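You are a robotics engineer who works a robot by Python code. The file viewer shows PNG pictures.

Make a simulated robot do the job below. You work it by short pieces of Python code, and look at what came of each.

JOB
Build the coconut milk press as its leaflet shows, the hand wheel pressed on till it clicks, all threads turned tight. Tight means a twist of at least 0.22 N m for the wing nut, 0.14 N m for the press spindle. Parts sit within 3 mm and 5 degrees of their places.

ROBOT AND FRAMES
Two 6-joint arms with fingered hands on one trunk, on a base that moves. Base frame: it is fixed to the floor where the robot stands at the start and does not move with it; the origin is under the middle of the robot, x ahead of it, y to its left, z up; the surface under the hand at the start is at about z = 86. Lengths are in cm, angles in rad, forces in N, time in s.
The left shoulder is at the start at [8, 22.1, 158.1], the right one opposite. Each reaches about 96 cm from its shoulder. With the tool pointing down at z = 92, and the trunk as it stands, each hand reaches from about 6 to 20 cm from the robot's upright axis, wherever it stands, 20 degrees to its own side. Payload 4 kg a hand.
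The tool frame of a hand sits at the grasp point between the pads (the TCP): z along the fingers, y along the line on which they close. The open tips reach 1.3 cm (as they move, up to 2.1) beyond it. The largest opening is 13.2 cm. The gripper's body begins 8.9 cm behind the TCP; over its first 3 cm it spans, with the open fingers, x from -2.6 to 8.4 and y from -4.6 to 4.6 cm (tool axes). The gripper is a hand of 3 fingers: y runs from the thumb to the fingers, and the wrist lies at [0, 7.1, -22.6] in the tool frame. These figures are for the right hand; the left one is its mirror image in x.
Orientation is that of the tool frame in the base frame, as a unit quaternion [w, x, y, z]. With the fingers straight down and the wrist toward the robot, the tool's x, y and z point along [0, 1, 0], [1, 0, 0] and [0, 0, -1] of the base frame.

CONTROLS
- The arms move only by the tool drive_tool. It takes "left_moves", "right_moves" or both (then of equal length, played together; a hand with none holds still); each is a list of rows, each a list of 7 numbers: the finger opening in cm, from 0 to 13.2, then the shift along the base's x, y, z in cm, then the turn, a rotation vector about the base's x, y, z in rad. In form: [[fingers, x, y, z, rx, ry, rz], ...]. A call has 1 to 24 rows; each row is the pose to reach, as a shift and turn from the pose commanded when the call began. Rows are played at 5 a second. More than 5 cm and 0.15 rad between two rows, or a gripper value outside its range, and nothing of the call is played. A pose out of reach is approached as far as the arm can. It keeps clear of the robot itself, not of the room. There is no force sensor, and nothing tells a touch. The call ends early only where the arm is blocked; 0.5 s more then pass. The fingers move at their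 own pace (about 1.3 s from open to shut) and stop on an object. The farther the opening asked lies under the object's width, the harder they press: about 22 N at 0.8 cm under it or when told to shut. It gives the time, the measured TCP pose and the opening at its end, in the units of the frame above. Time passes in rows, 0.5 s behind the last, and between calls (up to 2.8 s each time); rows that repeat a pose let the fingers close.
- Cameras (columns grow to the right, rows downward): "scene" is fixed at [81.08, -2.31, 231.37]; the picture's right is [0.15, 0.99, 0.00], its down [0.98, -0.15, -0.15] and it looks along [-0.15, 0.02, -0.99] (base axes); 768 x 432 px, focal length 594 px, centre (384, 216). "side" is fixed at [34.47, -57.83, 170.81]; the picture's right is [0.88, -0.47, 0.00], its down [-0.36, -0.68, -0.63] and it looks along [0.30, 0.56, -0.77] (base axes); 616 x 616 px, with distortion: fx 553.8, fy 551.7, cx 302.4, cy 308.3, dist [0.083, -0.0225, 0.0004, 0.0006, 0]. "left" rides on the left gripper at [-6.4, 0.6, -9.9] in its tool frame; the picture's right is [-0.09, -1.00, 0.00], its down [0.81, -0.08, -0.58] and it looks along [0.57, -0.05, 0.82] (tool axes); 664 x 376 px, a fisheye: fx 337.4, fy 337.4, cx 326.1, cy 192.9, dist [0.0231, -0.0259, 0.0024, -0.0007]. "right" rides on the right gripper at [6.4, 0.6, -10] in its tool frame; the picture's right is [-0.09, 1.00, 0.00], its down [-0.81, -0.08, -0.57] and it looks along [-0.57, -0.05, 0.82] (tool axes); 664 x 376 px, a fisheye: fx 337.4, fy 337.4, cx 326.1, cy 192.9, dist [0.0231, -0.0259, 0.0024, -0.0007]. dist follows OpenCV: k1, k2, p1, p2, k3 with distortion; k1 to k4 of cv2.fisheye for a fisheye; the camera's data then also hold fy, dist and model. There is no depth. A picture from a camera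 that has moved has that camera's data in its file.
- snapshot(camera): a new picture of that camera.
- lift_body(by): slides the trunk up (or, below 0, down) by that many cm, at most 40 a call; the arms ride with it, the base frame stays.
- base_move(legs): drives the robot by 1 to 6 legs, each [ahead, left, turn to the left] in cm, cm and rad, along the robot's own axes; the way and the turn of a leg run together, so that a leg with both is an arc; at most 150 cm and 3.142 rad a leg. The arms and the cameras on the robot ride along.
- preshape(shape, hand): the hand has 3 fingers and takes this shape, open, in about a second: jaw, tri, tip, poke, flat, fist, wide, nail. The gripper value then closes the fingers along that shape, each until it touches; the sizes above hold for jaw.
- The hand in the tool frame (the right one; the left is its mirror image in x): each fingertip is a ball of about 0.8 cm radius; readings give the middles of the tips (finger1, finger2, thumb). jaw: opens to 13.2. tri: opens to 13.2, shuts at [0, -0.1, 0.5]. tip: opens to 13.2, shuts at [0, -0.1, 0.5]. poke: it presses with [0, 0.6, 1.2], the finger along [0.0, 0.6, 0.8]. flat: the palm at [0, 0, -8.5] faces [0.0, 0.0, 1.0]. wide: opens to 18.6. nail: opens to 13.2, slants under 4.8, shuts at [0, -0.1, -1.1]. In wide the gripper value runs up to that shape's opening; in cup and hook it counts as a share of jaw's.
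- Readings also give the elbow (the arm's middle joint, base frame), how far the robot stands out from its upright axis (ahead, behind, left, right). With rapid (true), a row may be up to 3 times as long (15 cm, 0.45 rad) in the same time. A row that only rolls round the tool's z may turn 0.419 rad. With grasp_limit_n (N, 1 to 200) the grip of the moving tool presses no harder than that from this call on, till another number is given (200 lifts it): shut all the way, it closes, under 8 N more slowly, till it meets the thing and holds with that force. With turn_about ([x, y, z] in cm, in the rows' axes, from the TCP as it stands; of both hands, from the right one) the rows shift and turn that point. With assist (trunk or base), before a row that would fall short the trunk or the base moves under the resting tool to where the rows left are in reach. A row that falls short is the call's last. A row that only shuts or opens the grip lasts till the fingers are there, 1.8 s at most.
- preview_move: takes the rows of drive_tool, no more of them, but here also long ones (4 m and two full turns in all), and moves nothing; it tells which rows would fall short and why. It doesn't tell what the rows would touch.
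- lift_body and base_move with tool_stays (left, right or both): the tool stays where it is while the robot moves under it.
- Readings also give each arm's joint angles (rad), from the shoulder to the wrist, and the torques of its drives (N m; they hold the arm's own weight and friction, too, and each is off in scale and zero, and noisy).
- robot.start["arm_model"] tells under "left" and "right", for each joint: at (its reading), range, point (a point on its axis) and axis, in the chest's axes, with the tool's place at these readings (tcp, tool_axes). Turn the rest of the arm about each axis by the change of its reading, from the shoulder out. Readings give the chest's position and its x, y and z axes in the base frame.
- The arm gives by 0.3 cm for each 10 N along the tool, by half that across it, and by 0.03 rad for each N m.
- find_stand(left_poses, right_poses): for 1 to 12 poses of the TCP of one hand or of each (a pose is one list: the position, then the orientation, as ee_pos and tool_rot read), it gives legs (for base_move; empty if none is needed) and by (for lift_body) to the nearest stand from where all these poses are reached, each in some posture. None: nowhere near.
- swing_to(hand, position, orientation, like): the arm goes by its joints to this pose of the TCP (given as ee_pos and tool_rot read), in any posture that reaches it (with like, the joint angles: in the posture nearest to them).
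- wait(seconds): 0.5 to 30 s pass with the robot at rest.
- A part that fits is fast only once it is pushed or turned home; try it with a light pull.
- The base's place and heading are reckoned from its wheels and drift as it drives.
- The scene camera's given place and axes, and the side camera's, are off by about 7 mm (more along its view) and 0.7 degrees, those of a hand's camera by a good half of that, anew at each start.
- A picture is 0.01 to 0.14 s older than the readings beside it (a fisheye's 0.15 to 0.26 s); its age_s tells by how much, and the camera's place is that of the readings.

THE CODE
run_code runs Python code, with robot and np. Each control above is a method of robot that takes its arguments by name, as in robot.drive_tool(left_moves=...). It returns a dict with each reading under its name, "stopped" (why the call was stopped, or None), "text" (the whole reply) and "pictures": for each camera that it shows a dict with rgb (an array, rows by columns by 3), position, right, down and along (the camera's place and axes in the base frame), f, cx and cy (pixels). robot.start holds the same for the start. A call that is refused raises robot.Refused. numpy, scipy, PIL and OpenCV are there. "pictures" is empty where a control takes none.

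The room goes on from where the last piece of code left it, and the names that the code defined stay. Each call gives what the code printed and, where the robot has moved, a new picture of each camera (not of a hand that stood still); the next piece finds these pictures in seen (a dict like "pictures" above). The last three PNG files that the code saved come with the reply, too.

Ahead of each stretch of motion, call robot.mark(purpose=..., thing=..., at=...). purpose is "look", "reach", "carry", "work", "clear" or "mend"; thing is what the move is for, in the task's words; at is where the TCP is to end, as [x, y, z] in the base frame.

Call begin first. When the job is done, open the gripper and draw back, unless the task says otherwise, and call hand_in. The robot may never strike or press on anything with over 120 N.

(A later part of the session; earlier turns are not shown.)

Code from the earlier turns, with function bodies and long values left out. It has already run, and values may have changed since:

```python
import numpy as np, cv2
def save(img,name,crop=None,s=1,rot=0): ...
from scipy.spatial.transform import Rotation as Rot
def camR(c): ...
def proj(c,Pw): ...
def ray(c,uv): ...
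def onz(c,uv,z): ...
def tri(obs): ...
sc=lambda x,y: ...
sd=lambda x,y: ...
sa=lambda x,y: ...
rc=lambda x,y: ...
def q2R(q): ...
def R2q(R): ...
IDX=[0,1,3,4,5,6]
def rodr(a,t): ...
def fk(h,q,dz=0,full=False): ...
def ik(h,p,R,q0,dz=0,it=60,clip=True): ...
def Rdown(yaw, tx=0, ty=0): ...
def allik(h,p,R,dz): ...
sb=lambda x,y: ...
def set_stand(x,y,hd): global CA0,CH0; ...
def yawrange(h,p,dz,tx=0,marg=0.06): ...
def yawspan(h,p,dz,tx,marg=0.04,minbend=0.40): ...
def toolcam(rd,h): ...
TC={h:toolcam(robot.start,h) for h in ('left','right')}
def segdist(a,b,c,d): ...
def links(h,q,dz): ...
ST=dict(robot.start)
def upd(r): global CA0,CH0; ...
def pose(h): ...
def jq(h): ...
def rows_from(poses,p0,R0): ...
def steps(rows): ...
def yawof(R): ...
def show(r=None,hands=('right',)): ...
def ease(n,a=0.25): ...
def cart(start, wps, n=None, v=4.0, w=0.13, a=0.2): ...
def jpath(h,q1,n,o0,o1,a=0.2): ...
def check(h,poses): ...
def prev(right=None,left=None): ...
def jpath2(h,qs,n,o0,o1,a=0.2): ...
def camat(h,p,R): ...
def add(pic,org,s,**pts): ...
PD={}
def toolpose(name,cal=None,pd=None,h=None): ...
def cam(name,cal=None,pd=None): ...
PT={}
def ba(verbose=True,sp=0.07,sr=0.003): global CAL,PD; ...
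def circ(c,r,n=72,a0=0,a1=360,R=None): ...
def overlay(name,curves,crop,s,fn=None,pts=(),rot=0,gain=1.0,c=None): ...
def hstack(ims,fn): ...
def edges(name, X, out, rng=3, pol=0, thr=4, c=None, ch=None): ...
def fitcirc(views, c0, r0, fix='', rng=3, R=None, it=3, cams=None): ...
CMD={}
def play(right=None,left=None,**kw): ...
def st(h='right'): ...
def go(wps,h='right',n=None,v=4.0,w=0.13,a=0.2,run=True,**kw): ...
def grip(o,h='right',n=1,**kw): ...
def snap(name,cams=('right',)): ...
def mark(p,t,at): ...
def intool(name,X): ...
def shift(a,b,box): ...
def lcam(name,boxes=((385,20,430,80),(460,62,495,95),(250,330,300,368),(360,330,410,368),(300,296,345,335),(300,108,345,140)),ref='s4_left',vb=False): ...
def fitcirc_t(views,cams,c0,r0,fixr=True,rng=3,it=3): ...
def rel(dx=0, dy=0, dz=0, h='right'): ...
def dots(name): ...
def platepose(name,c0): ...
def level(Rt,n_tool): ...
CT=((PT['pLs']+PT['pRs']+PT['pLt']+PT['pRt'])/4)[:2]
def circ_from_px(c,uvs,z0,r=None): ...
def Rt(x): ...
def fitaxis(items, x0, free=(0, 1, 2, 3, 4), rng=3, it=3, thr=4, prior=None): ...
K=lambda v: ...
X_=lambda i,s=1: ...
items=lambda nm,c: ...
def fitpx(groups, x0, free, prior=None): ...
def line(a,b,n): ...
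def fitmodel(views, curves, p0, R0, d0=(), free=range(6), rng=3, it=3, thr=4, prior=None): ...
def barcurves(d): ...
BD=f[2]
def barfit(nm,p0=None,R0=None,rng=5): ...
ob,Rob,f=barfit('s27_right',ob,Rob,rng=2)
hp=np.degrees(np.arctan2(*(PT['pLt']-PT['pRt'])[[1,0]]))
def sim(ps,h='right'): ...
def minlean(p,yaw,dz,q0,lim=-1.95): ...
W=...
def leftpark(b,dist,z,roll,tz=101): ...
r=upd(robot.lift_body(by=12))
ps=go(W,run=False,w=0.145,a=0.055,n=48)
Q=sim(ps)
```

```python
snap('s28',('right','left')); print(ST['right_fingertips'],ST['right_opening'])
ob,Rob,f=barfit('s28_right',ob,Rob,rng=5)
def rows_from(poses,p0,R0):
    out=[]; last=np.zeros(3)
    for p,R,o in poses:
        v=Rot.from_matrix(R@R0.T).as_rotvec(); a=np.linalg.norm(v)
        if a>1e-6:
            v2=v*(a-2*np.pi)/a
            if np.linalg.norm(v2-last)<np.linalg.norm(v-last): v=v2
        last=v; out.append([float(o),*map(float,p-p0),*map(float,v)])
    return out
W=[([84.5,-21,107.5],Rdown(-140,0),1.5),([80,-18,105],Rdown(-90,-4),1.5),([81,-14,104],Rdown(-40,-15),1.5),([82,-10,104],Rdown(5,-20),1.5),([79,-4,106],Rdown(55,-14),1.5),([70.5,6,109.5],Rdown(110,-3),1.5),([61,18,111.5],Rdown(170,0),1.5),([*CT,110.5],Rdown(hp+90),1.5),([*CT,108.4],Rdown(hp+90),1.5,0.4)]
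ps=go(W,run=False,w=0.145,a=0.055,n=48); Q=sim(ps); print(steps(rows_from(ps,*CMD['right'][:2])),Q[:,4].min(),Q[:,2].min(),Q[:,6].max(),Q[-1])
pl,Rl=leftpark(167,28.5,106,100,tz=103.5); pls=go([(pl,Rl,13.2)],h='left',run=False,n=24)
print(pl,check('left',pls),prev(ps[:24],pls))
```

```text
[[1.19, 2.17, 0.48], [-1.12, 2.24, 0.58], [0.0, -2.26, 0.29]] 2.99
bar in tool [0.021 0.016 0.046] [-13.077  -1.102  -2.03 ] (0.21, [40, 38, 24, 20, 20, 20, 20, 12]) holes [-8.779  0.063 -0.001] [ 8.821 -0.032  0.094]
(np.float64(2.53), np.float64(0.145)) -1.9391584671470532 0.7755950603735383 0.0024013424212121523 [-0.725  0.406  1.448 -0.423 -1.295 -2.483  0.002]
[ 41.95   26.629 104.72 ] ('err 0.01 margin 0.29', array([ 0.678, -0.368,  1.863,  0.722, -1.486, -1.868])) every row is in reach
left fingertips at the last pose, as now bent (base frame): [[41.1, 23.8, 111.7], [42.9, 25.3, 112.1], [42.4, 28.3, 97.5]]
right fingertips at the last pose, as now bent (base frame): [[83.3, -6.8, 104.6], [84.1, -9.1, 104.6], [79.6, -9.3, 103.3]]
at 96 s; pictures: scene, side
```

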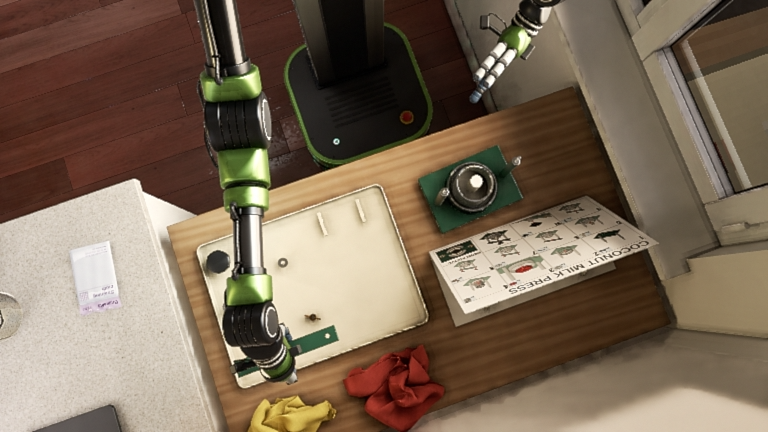

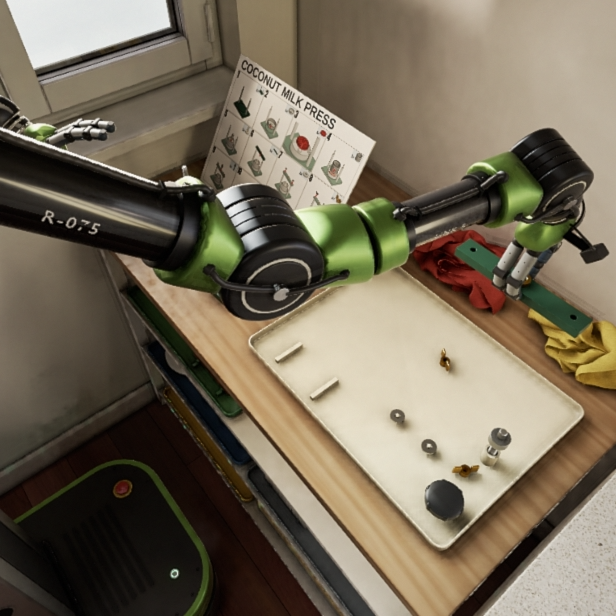

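```python
mark('carry','cross bar',[*CT,104.3])
r=play(ps[:24],pls); st(); st('left')
snap('s29',('right',))
o2,Ro2,f=barfit('s29_right',ob,Rob,rng=4); print(ST['right_fingertips'])
if o2[2]<0.15 and not r['stopped']:
    r=play(ps[24:]); st()
```

```text
t 101.0 right [ 81.71  -8.46 104.24] yaw 18.3 err [0.01 0.13 0.02] [-1. -5. -6.] open 2.94 q [ 0.    0.75  0.78 -0.06 -1.89 -0.14] chest 158.23
t 101.0 left [ 41.98  26.67 104.61] yaw -95.7 err [ 0.03  0.04 -0.11] [-2. -0.  7.] open 13.18 q [ 0.67 -0.37  1.86  0.73 -1.47 -1.87] chest 158.23
bar in tool [-0.003 -0.046  0.122] [-1.239  7.096  0.665] (0.2, [40, 33, 24, 20, 20, 19, 20, 10]) holes [-8.803 -0.004  0.137] [ 8.797 -0.087  0.107]
[[1.25, 2.07, 0.49], [-1.16, 2.1, 0.47], [0.03, -2.41, 0.42]]
t 107.0 right [ 58.69  23.19 108.57] yaw -165.6 err [0.16 0.   0.17] [-2.  7. -5.] open 2.94 q [-0.72  0.41  1.44 -0.42 -1.29 -2.48] chest 158.33
at 107 s; pictures: scene, right, left, side
```

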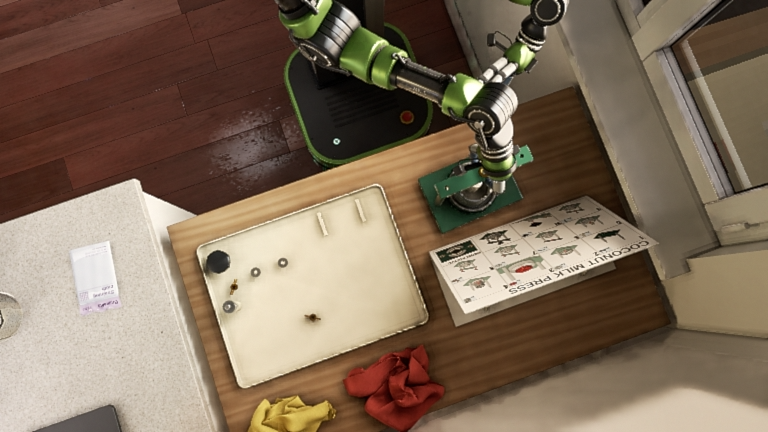

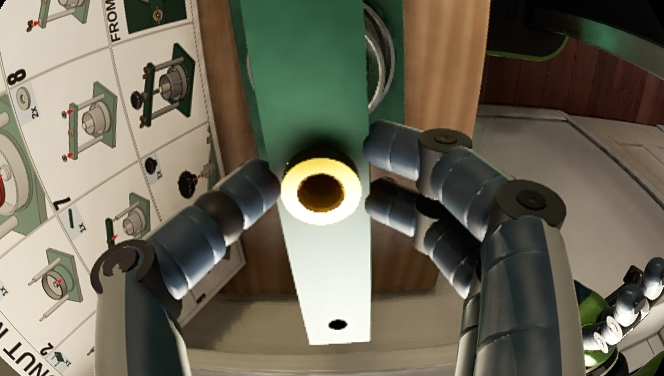

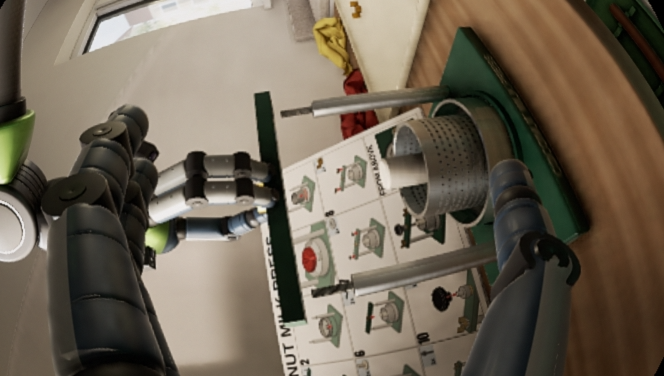

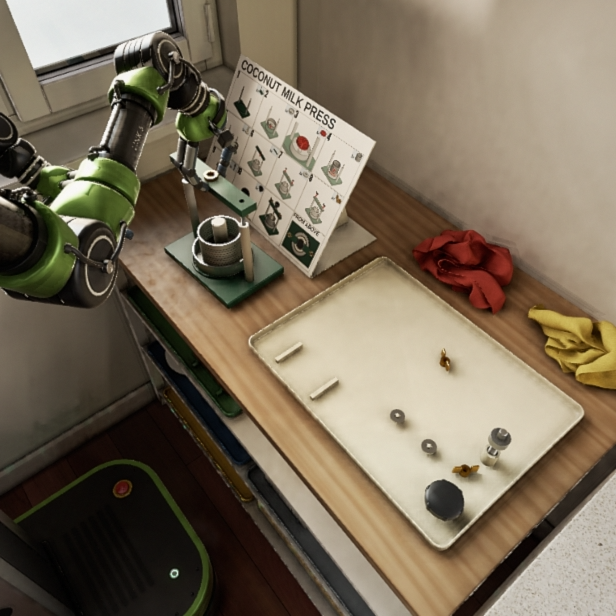

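```python
snap('s30',('right','left','side','scene'))
ob,Rob,f=barfit('s30_right',o2,Ro2,rng=4); pb,Rb=f[0],f[1]; print(pb,pb+8.8*Rb[:,0],pb-8.8*Rb[:,0],Rb[:,2])
def barbox(pb,Rb,th=1.6):
    w,Lh=BD[0],BD[1]; o=[]
    for z in (0,-th): o.append(np.vstack([line([-Lh,w,z],[Lh,w,z],30),line([-Lh,-w,z],[Lh,-w,z],30),line([Lh,-w,z],[Lh,w,z],6),line([-Lh,-w,z],[-Lh,w,z],6)]))
    o.append(np.vstack([circ([8.8,0,0],0.475,10),circ([-8.8,0,0],0.475,10),circ([0,0,0.87],1.3,16)]))
    return [pb+X@Rb.T for X in o]
pts=[PT[k] for k in ('pRt','pLt','pRs','pLs','bNR','bNL','bFR','bFL','faTR','faBR','lTR')]
overlay('s30_left',barbox(pb,Rb),(240,10,600,340),4.2,'a.png',pts=pts,gain=1.2)
hstack([overlay('s30_side',barbox(pb,Rb),(160,140,270,240),7,pts=pts),overlay('s30_scene',barbox(pb,Rb),(425,135,545,215),7,pts=pts)],'b.png')
overlay('s30_right',[],(100,0,500,376),3.2,'c.png',pts=pts+[PT['faTL'],PT['faBL'],PT['lBL']],gain=1.2)
```

```text
bar in tool [-0.006 -0.035  0.181] [ 2.811 -7.115  3.031] (0.22, [40, 40, 24, 18, 18, 20, 20, 12]) holes [-8.806 -0.021  0.134] [ 8.793 -0.05   0.229]
[ 58.722  23.205 108.388] [ 56.522  31.725 108.432] [ 60.921  14.684 108.345] [-0.001 -0.005  1.   ]
at 107 s; pictures: a.png, b.png, c.png
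```

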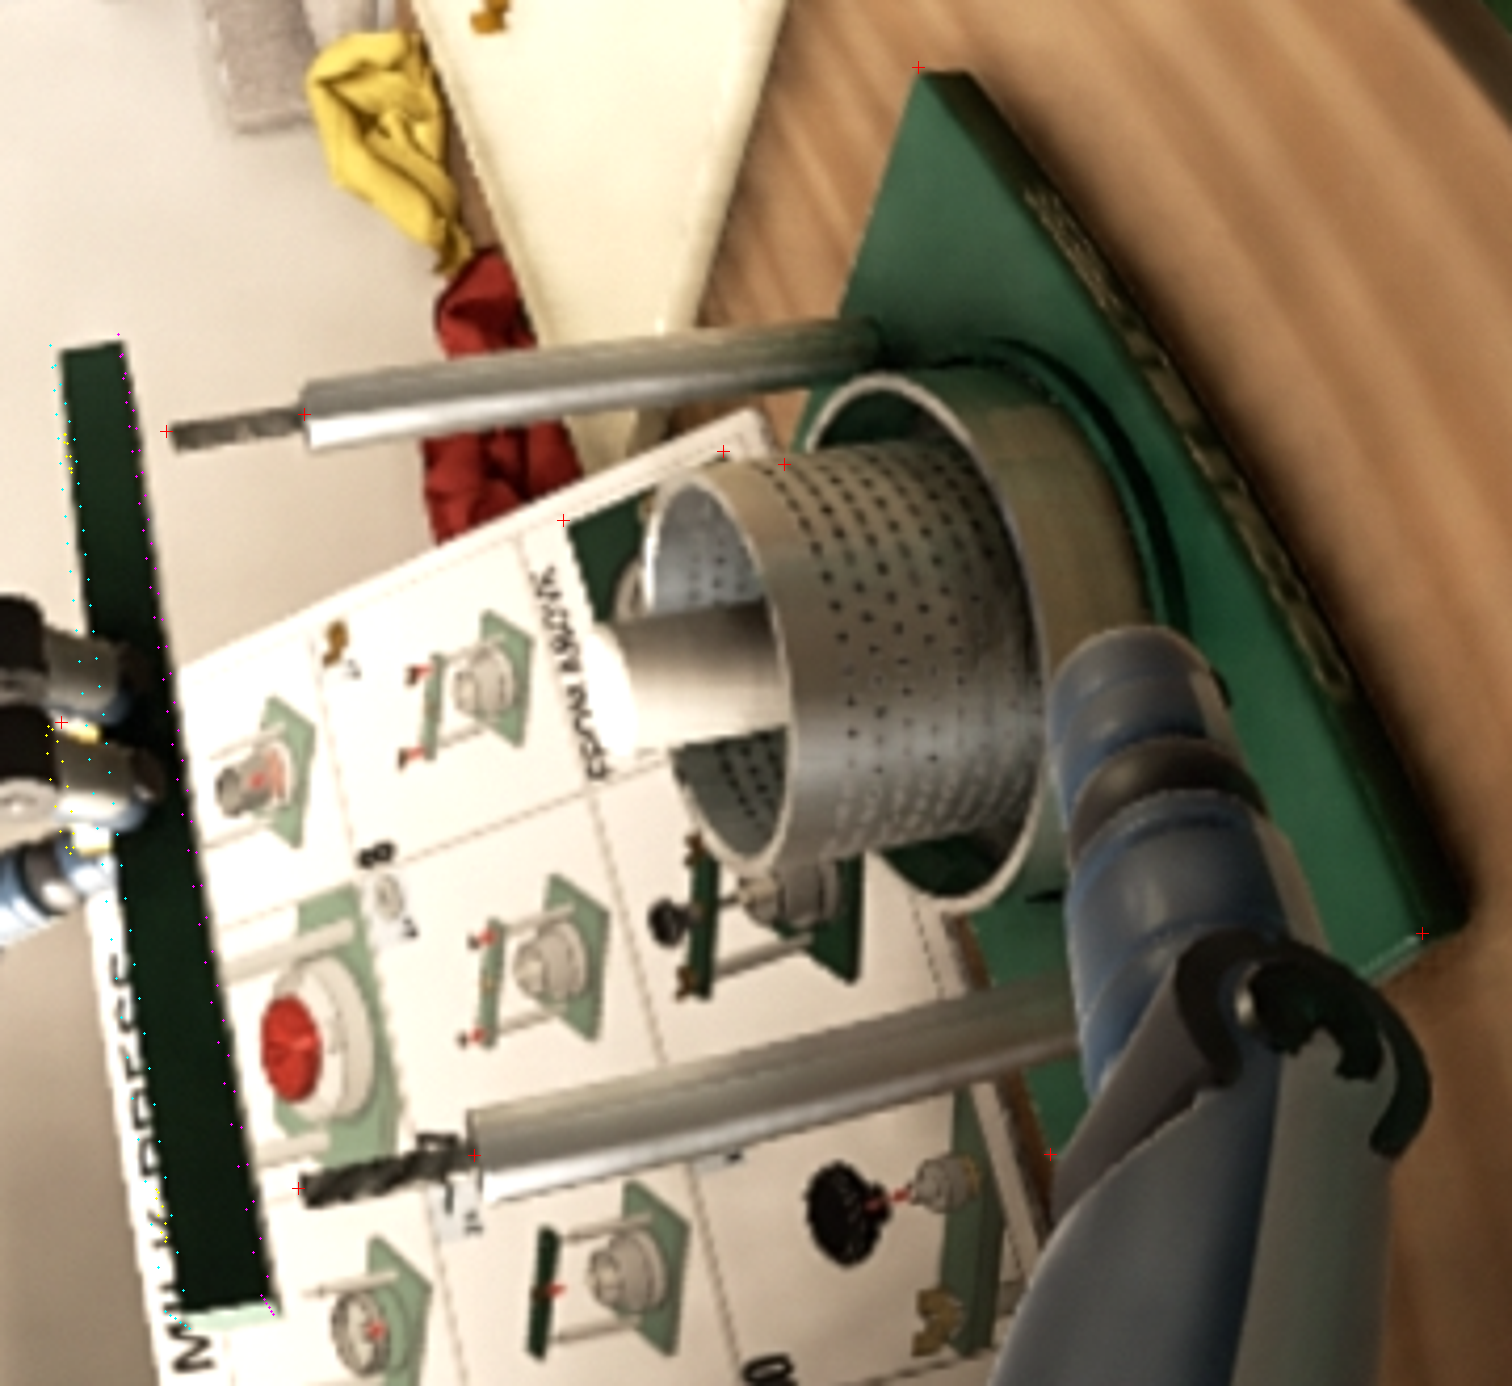

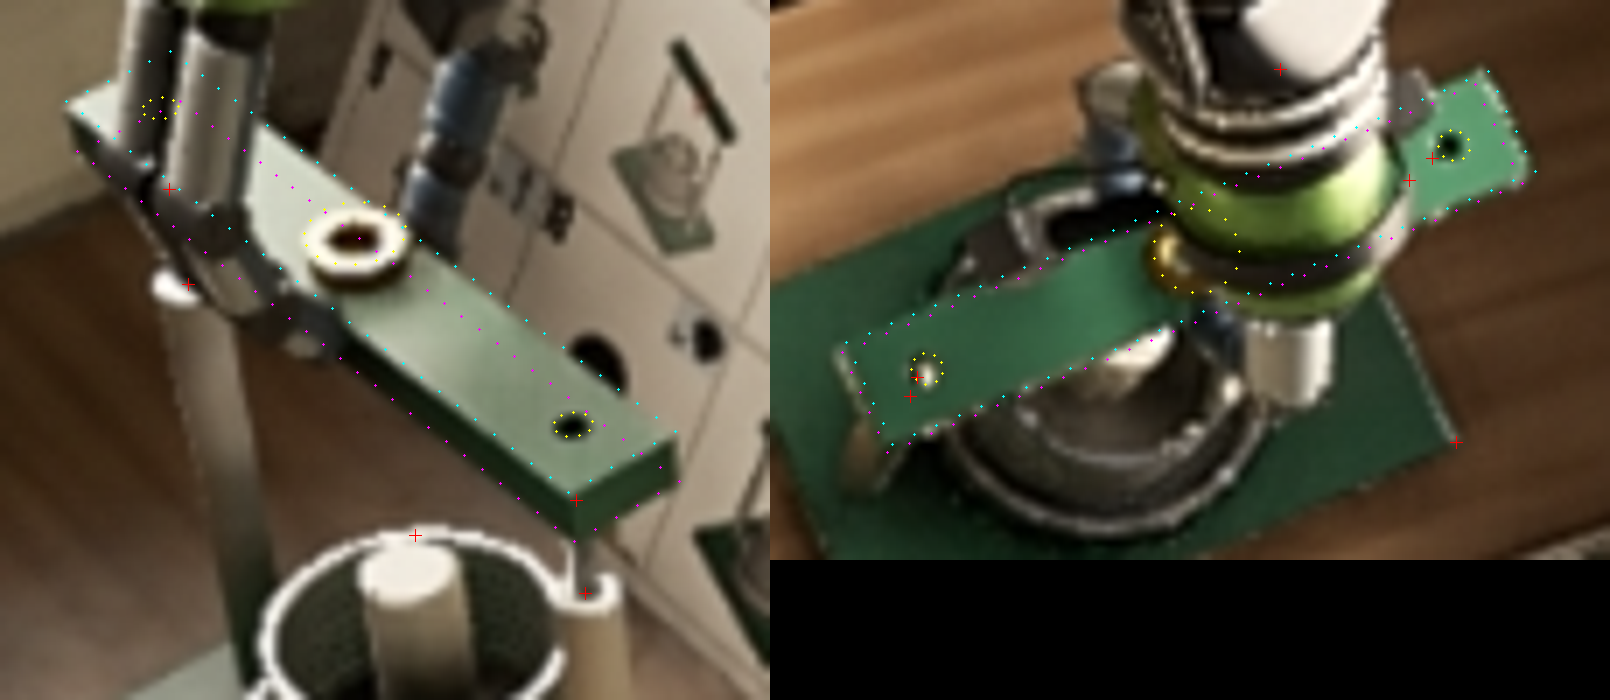

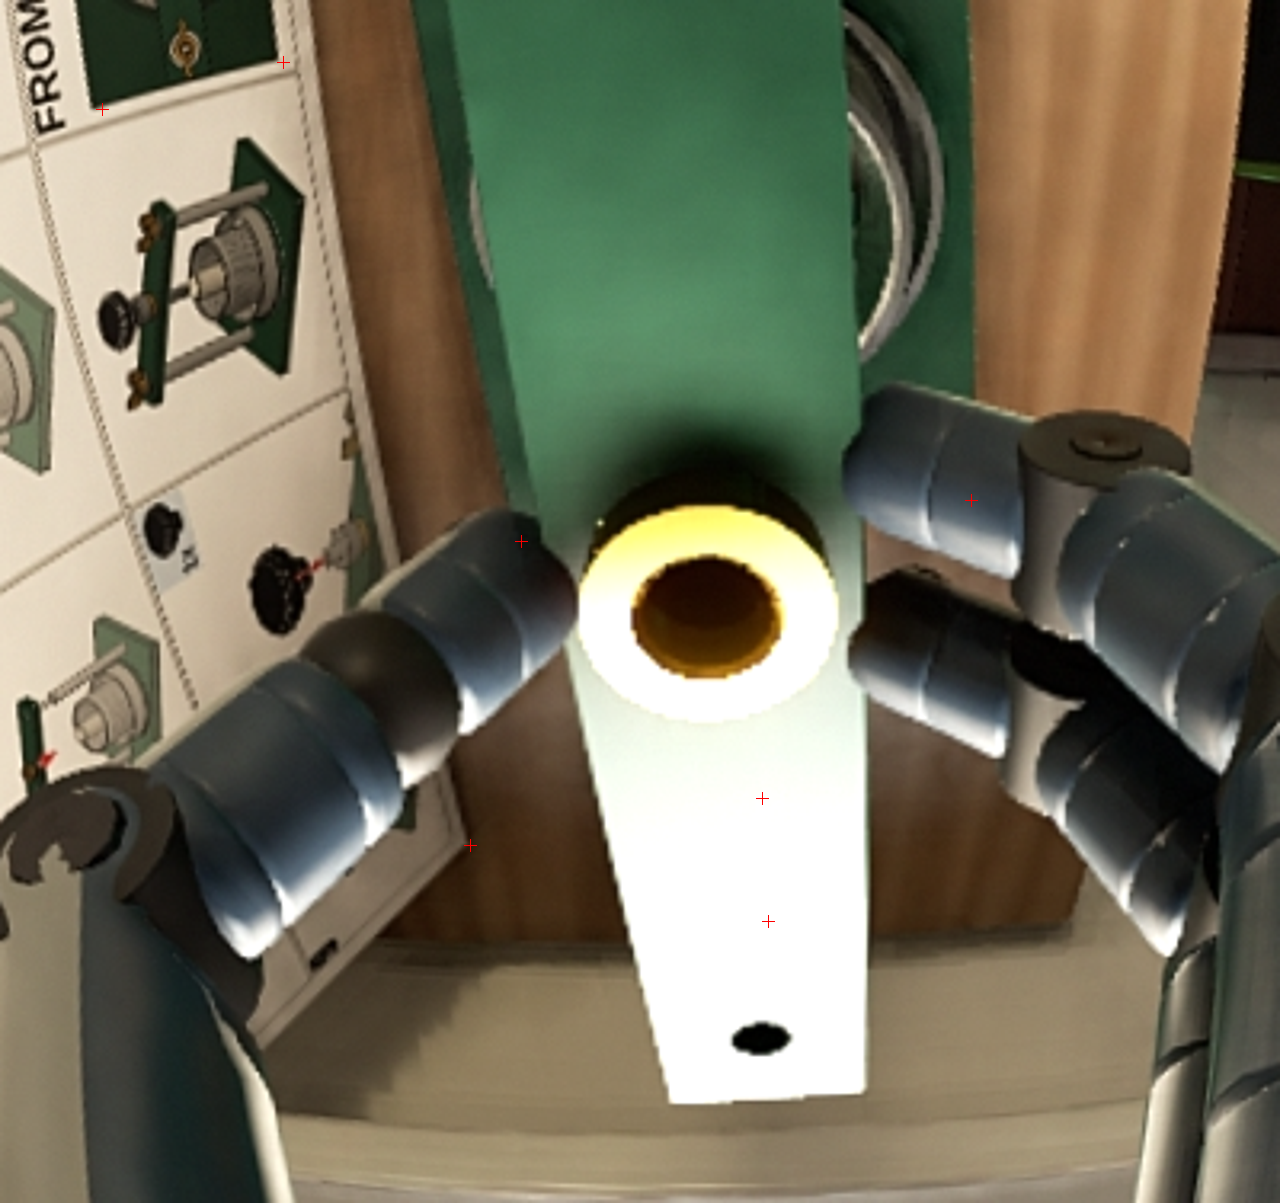

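```python
add('s30_left',(240,10),4.2,pRt=(170,437),pRs=(306,416),pLt=(304,1194),pLs=(474,1158),bNR=(921,72),bNL=(1420,936),faTR=(564,524))
add('s30_right',(100,0),3.2,faTL=(95,108),faBL=(279,58),lBL=(468,845))
s=ba(sp=0.14,sr=0.003); print(PD['s30_left'],PD['s30_right']); print({k:PT[k].round(2).tolist() for k in ('pRt','pRs','pLt','pLs')})
ob,Rob,f=barfit('s30_right',ob,Rob,rng=2); pb,Rb=f[0],f[1]; print('right cam',pb+8.8*Rb[:,0],pb-8.8*Rb[:,0])
def barcurves2(d):
    w,Lh,th=d
    C=lambda c,r,n=40:(circ(c,r,n),circ(c,r*1.1,n)); Ln=lambda a,b,o,n=20:(line(a,b,n),line(a,b,n)+o)
    return [Ln([-10.4,w,0],[-3,w,0],[0,.1,.1]),Ln([3,w,0],[10.4,w,0],[0,.1,.1]),Ln([-10.4,-w,-th],[10,-w,-th],[0,0,-.1],40),Ln([-Lh,w,-.2],[-Lh,w,-th+.2],[-.1,0,0],10),Ln([Lh,w,-.2],[Lh,w,-th+.2],[.1,0,0],10),
      Ln([-10.4,-w,0],[-2,-w,0],[0,-.1,0]),Ln([-Lh,-1.4,0],[-Lh,1.4,0],[-.1,0,0],10),Ln([Lh,-1.4,0],[Lh,1.4,0],[.1,0,0],10),C([-8.8,0,0],0.475,16),C([8.8,0,0],0.475,16),Ln([7.8,-w,0],[10.4,-w,0],[0,-.1,0],8),Ln([-10.4,w,-th],[-3,w,-th],[0,.1,-.1])]
for views in ([('s30_left',cam('s30_left'),(0,1,2,3,4)),('s30_side',cam('s30_side'),(0,5,6,8,11)),('s30_scene',cam('s30_scene'),(0,5,6,7,9,10))],[('s30_left',cam('s30_left'),(0,1,2,3,4)),('s30_side',cam('s30_side'),(0,5,6,8,11))]):
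    g=fitmodel(views,barcurves2,pb,Rb,[BD[0],BD[1],1.6],free=(0,1,2,3,4,5,8),rng=2.5,prior={3:0.005,4:0.005,5:0.004})
    print(g[0],g[2:],g[1][:,2],'L',g[0]+8.8*g[1][:,0]-PT['pLt'],'R',g[0]-8.8*g[1][:,0]-PT['pRt'])
```

```text
rms 0.39 {('s0_scene', 'w1f'): [1.3, 0.6], ('s14_right', 'w1n'): [-0.0, 1.8], ('s4_right', 'faTR'): [0.2, 1.5], ('s4_right', 'Rtip2'): [-1.5, 1.6], ('s4_scene', 'Ltip1'): [-0.6, 1.4]}
scene [ 0.421 -0.262  0.947] [-12.5     4.202   2.992]
side [-0.564  0.126  0.398] [5.987 4.684 3.94 ]
left [ 0.386 -0.268 -0.079] [-1.125 -0.06   1.849]
right [-0.24  -0.017  0.239] [ 9.999  5.494 -3.287]
pre [-0.016  0.056 -0.001] []
[-0.031 -0.05   0.045 -0.     0.    -0.001] [-0.069  0.064 -0.089  0.001  0.001 -0.   ]
{'pRt': [60.78, 14.65, 105.99], 'pRs': [60.81, 14.77, 102.74], 'pLt': [56.35, 31.68, 105.93], 'pLs': [56.31, 31.66, 102.79]}
bar in tool [-0.005 -0.026  0.192] [ 0.008 -0.859  0.396] (0.22, [40, 40, 24, 18, 18, 20, 20, 12]) holes [-8.805 -0.014  0.137] [ 8.795 -0.037  0.247]
right cam [ 56.451  31.787 108.35 ] [ 60.835  14.743 108.229]
[ 58.722  23.249 108.231] (array([ 1.696, 10.729,  1.475]), 0.23, [20, 20, 40, 10, 10, 20, 18, 10, 16, 20, 15, 18, 8, 10, 16, 8]) [ 0.001 -0.003  1.   ] L [0.186 0.093 2.328] R [0.128 0.079 2.213]
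[ 58.66   23.261 108.23 ] (array([ 1.696, 10.729,  1.478]), 0.18, [20, 20, 40, 10, 10, 20, 18, 10, 16, 20]) [-0.002 -0.002  1.   ] L [0.076 0.093 2.322] R [0.114 0.104 2.218]
at 107 s; pictures: none, as the robot has not moved
```

```python
RBp=CMD['right'][1]; p0=CMD['right'][0]+[-0.10,-0.08,0]
print(ST['right_joint torques'])
mark('carry','cross bar',p0-[0,0,4.0])
go([(p0-[0,0,0.4],RBp,1.5),(p0-[0,0,1.45],RBp,1.5,0.7)],v=0.4)
print(ST['right_joint torques'])
```

```text
[-0.74, 22.46, -0.33, 11.7, -0.68, 0.76, 0.0]
t 108.7 right [ 58.52  23.17 107.05] yaw -165.6 err [0.09 0.06 0.1 ] [-2.  7. -5.] open 2.94 q [-0.72  0.4   1.41 -0.42 -1.26 -2.47] chest 158.33
[-0.54, 20.86, -0.74, 10.76, -0.98, 0.52, -0.1]
at 109 s; pictures: scene, right, side
```

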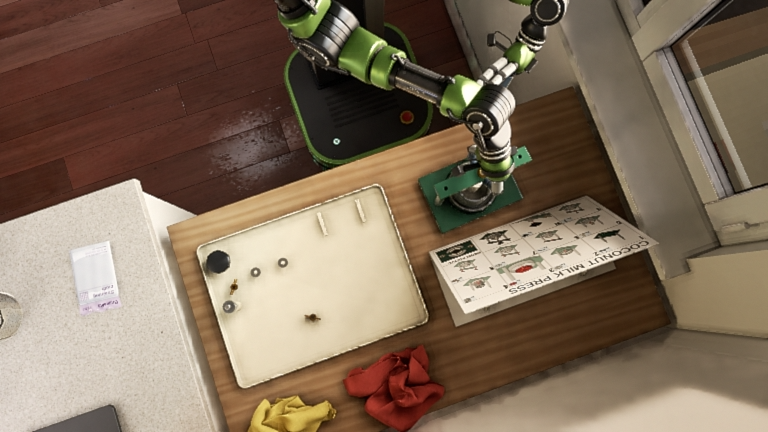

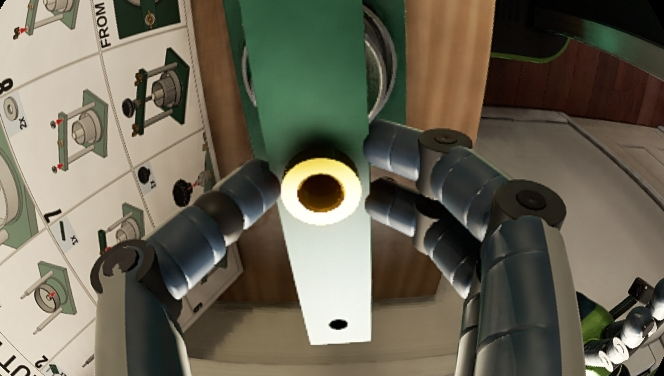

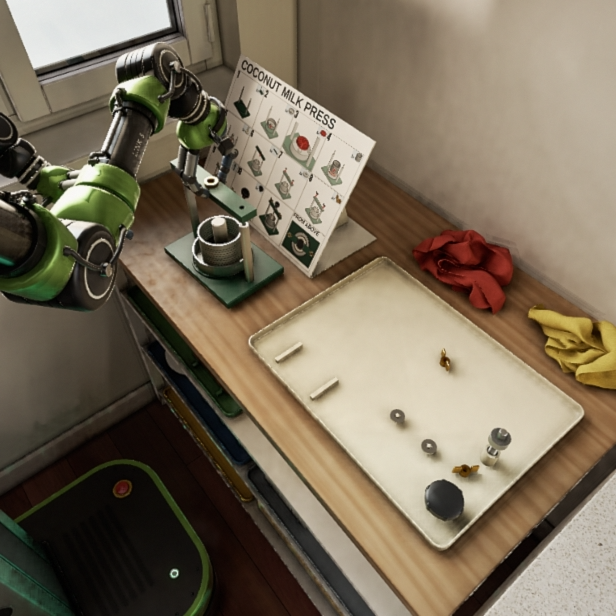

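```python
snap('s31',('right','left','side'))
ob,Rob,f=barfit('s31_right',ob,Rob,rng=5); pb,Rb=f[0],f[1]; print('right cam',pb+8.8*Rb[:,0],pb-8.8*Rb[:,0])
overlay('s31_left',[],(240,70,380,340),4.5,'a.png',gain=1.2,rot=-90)
```

```text
bar in tool [ 0.002 -0.024  0.181] [ 1.601  2.192 -3.854] (0.25, [40, 35, 24, 18, 18, 20, 20, 12]) holes [-8.797  0.021  0.145] [ 8.802 -0.069  0.217]
right cam [ 56.313  31.686 106.901] [ 60.772  14.66  106.837]
at 109 s; pictures: a.png
```

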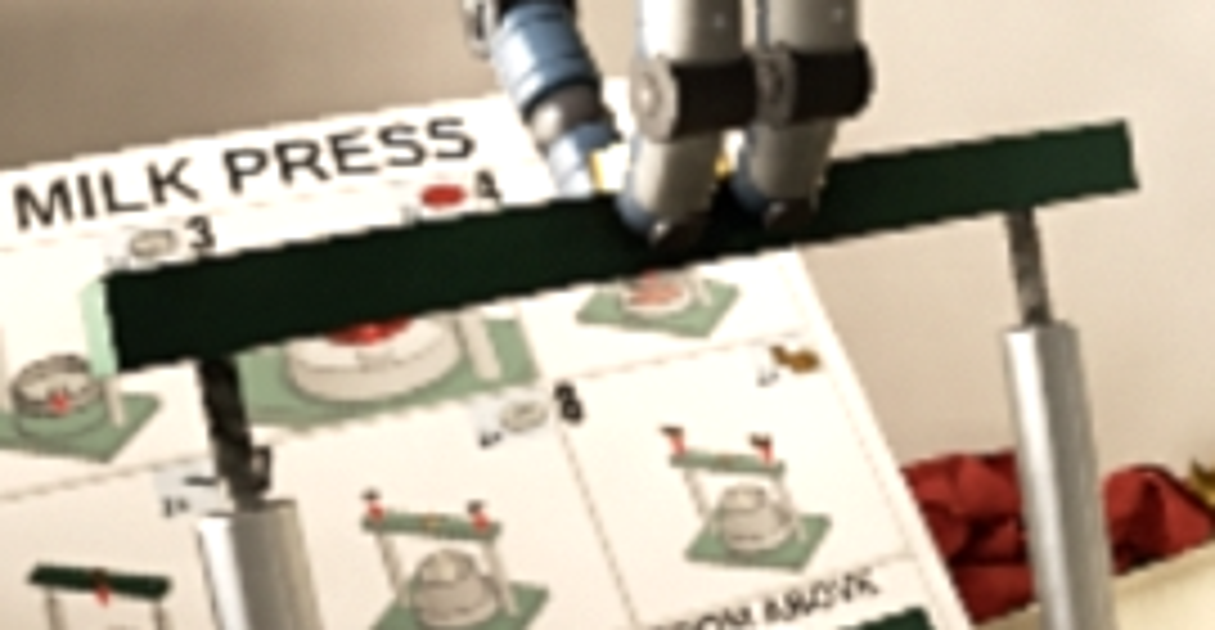

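```python
go([(rel(dz=-2.0),RBp,1.5),(rel(dz=-2.7),RBp,1.5,0.5)],v=0.7)
print(ST['right_joint torques'])
snap('s32',('right','left'))
overlay('s32_left',[],(240,70,380,340),4.5,'a.png',gain=1.2,rot=-90)
w1=PT['wash1']; w2=PT['wash2']; print(w1,w2)
cv=lambda w:[circ(w,1.2,36),circ(w,0.43,16),circ(w-[0,0,0.25],1.2,36)]
hstack([overlay('s5_right',cv(w2),(510,35,575,100),7),overlay('s26_right',cv(w2),(595,115,645,175),8),overlay('s18_right',cv(w2),(585,115,635,170),8)],'b.png')
hstack([overlay('s14_right',[],(115,55,205,115),7),overlay('s14_right',[],(470,10,530,100),6),overlay('s11_left',[],(372,0,400,30),16,rot=-90)],'c.png')
```

```text
t 110.1 right [ 58.54  23.08 104.67] yaw -165.6 err [ 0.11 -0.03  0.42] [-2.  7. -5.] open 2.94 q [-0.72  0.4   1.35 -0.43 -1.2  -2.44] chest 158.25
[-0.19, 18.69, -0.57, 10.2, -1.16, 0.21, -0.13]
[ 71.049 -31.936  87.798] [ 69.755 -25.076  87.788]
at 110 s; pictures: scene, right, side, a.png, b.png, c.png
```

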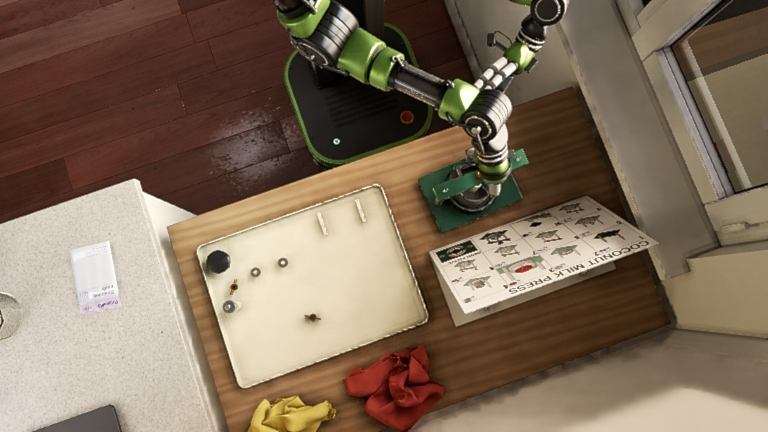

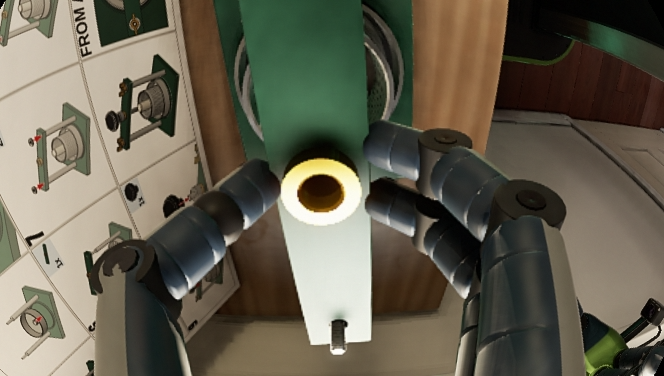

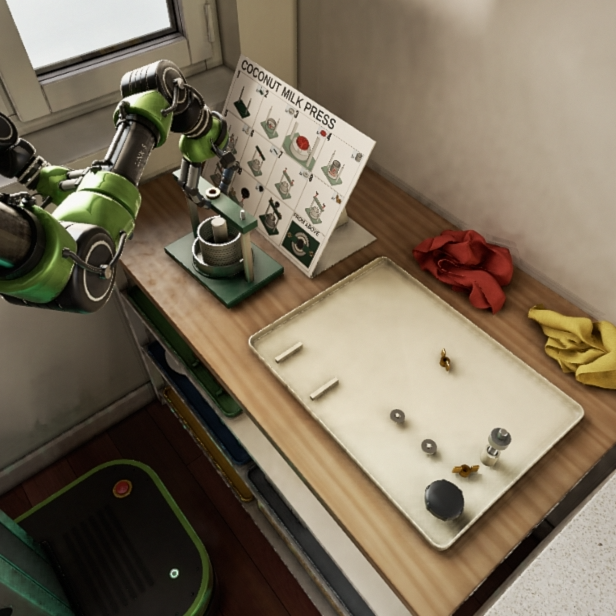

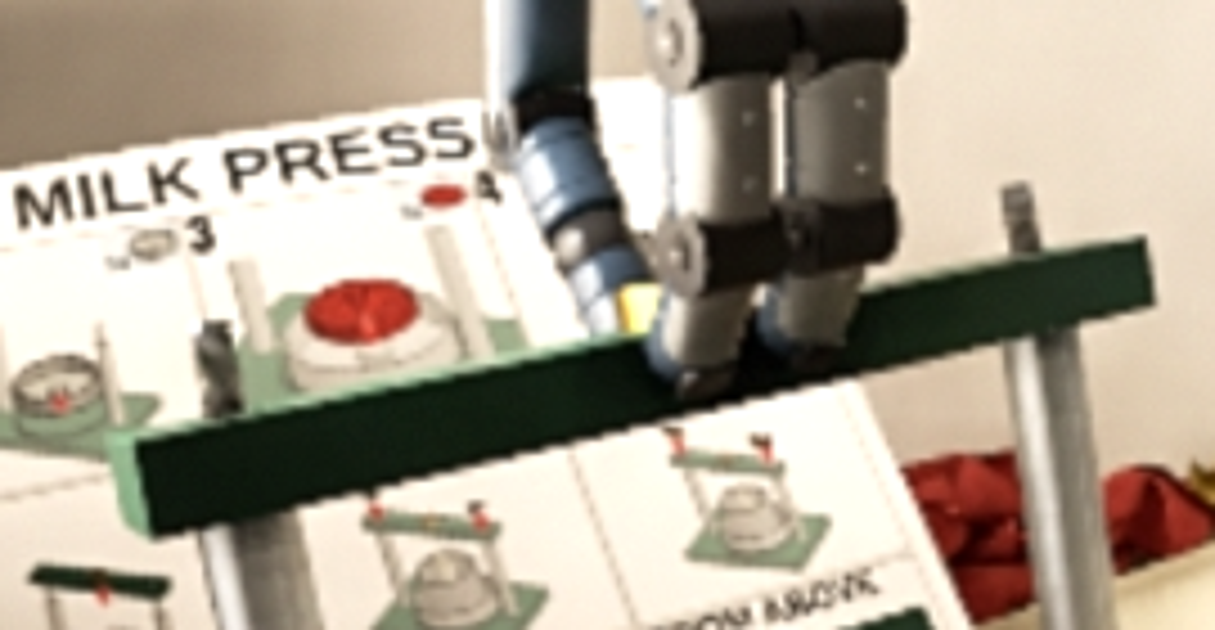

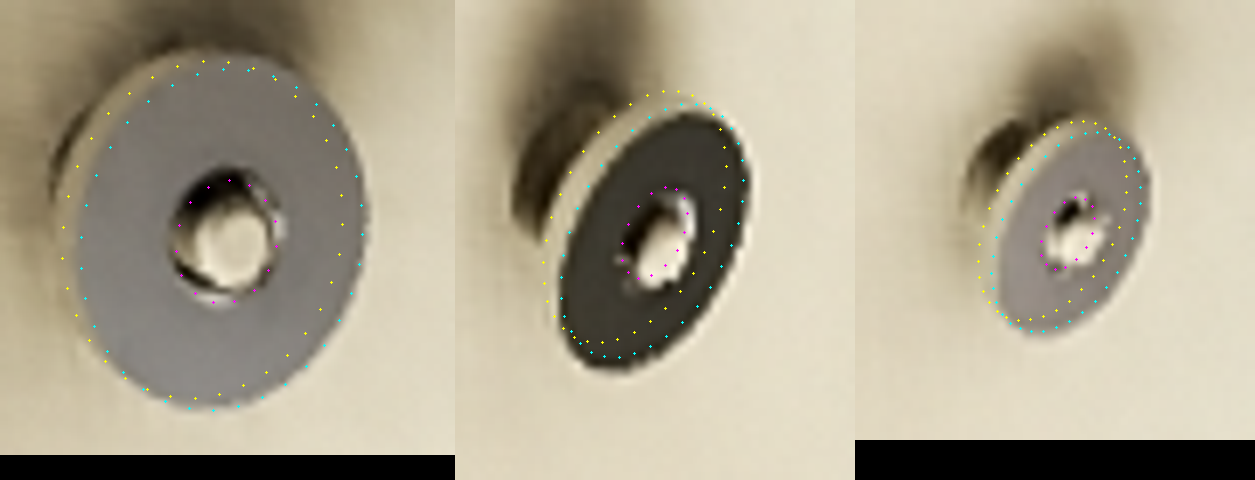

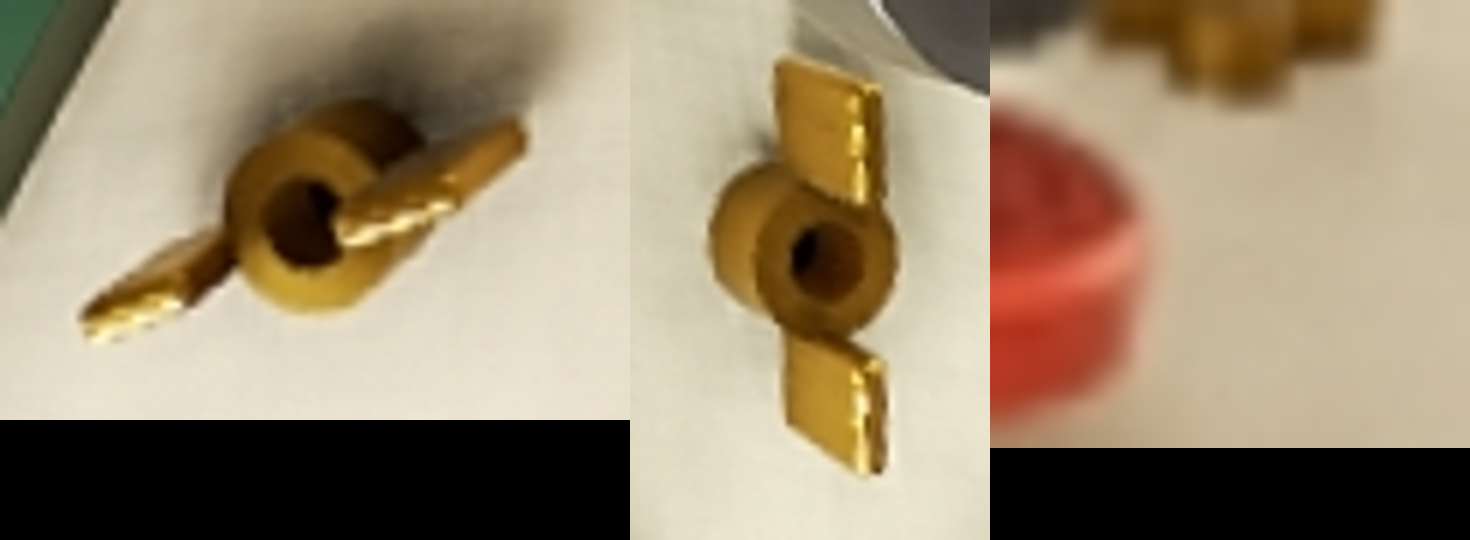

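```python
p0=CMD['right'][0].copy(); RW=Rdown(160)
ps=[(p0+[0,0,0.1],RBp,3.2),(p0+[0,0,0.2],RBp,4.2),(p0+[0,0,0.4],RBp,4.6)]
ps2=cart(ps[-1],[([*p0[:2],108.5],RBp,4.6,0.6),([60,14,111],Rdown(188),4.4),([65,-6,106],Rdown(172),4.2),([69.3,-22.5,96.5],RW,4.0),([*w2[:2],90.6],RW,4.0,0.6)])
print(len(ps2),check('right',ps+ps2),check('right',ps+ps2+[(np.array([*w2[:2],88.0]),RW,3)]))
mark('clear','cross bar',[*p0[:2],108.5]); play(ps)
mark('reach','washer',[*w2[:2],88.05]); play(ps2); st()
```

```text
22 ('err 0.00 margin 0.27', array([ 0.253,  0.177,  1.243, -0.265, -0.763, -2.724])) ('err 0.00 margin 0.27', array([ 0.253,  0.202,  1.131, -0.293, -0.679, -2.688]))
t 117.0 right [ 69.91 -25.18  90.63] yaw 160.1 err [ 0.16 -0.1   0.03] [5. 6. 1.] open 4.18 q [ 0.25  0.18  1.25 -0.26 -0.77 -2.73] chest 158.28
at 117 s; pictures: scene, right, side
```

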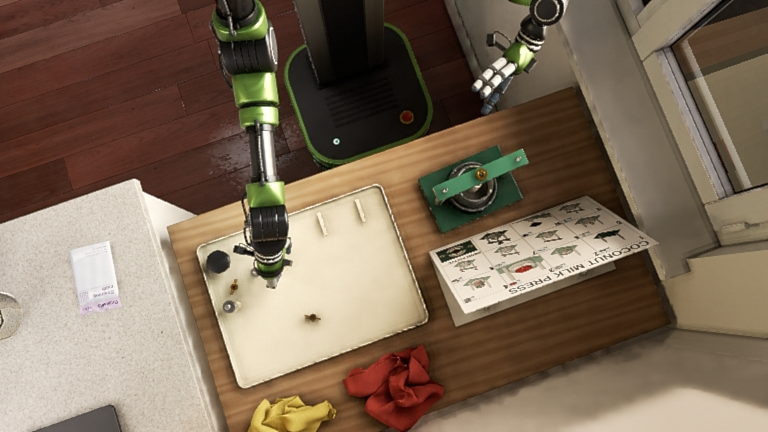

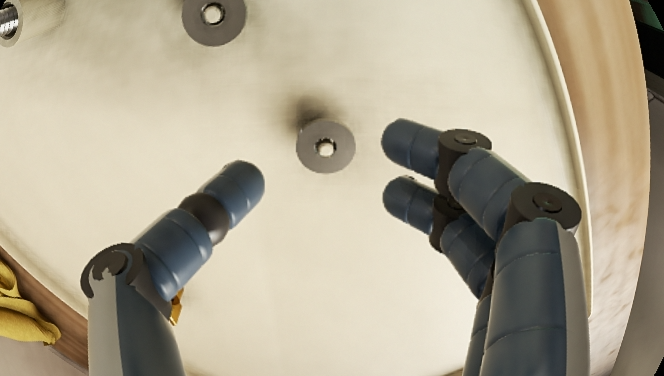

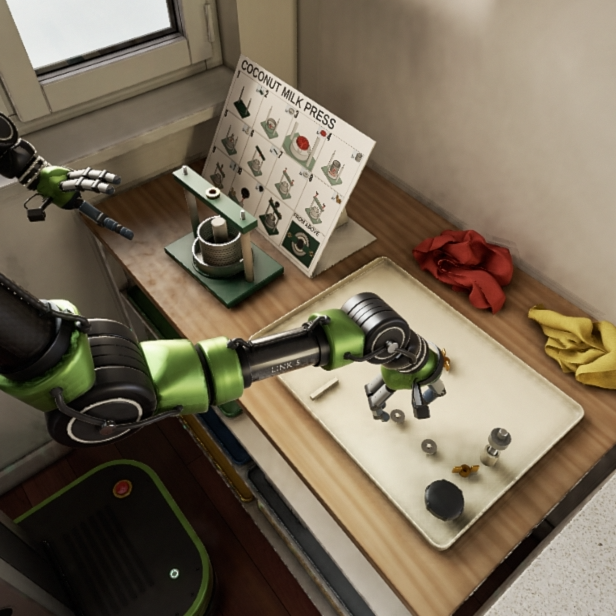

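```python
snap('s33',('right','left','side','scene'))
overlay('s33_right',[circ(w2,1.25,36)],(200,0,460,230),5,'a.png',pts=[w1,w2])
overlay('s33_left',[],(240,70,380,340),4.5,'b.png',gain=1.2,rot=-90,pts=[PT['pLs'],PT['pRs']],c=cam('s30_left'))
```

```text
at 117 s; pictures: a.png, b.png
```

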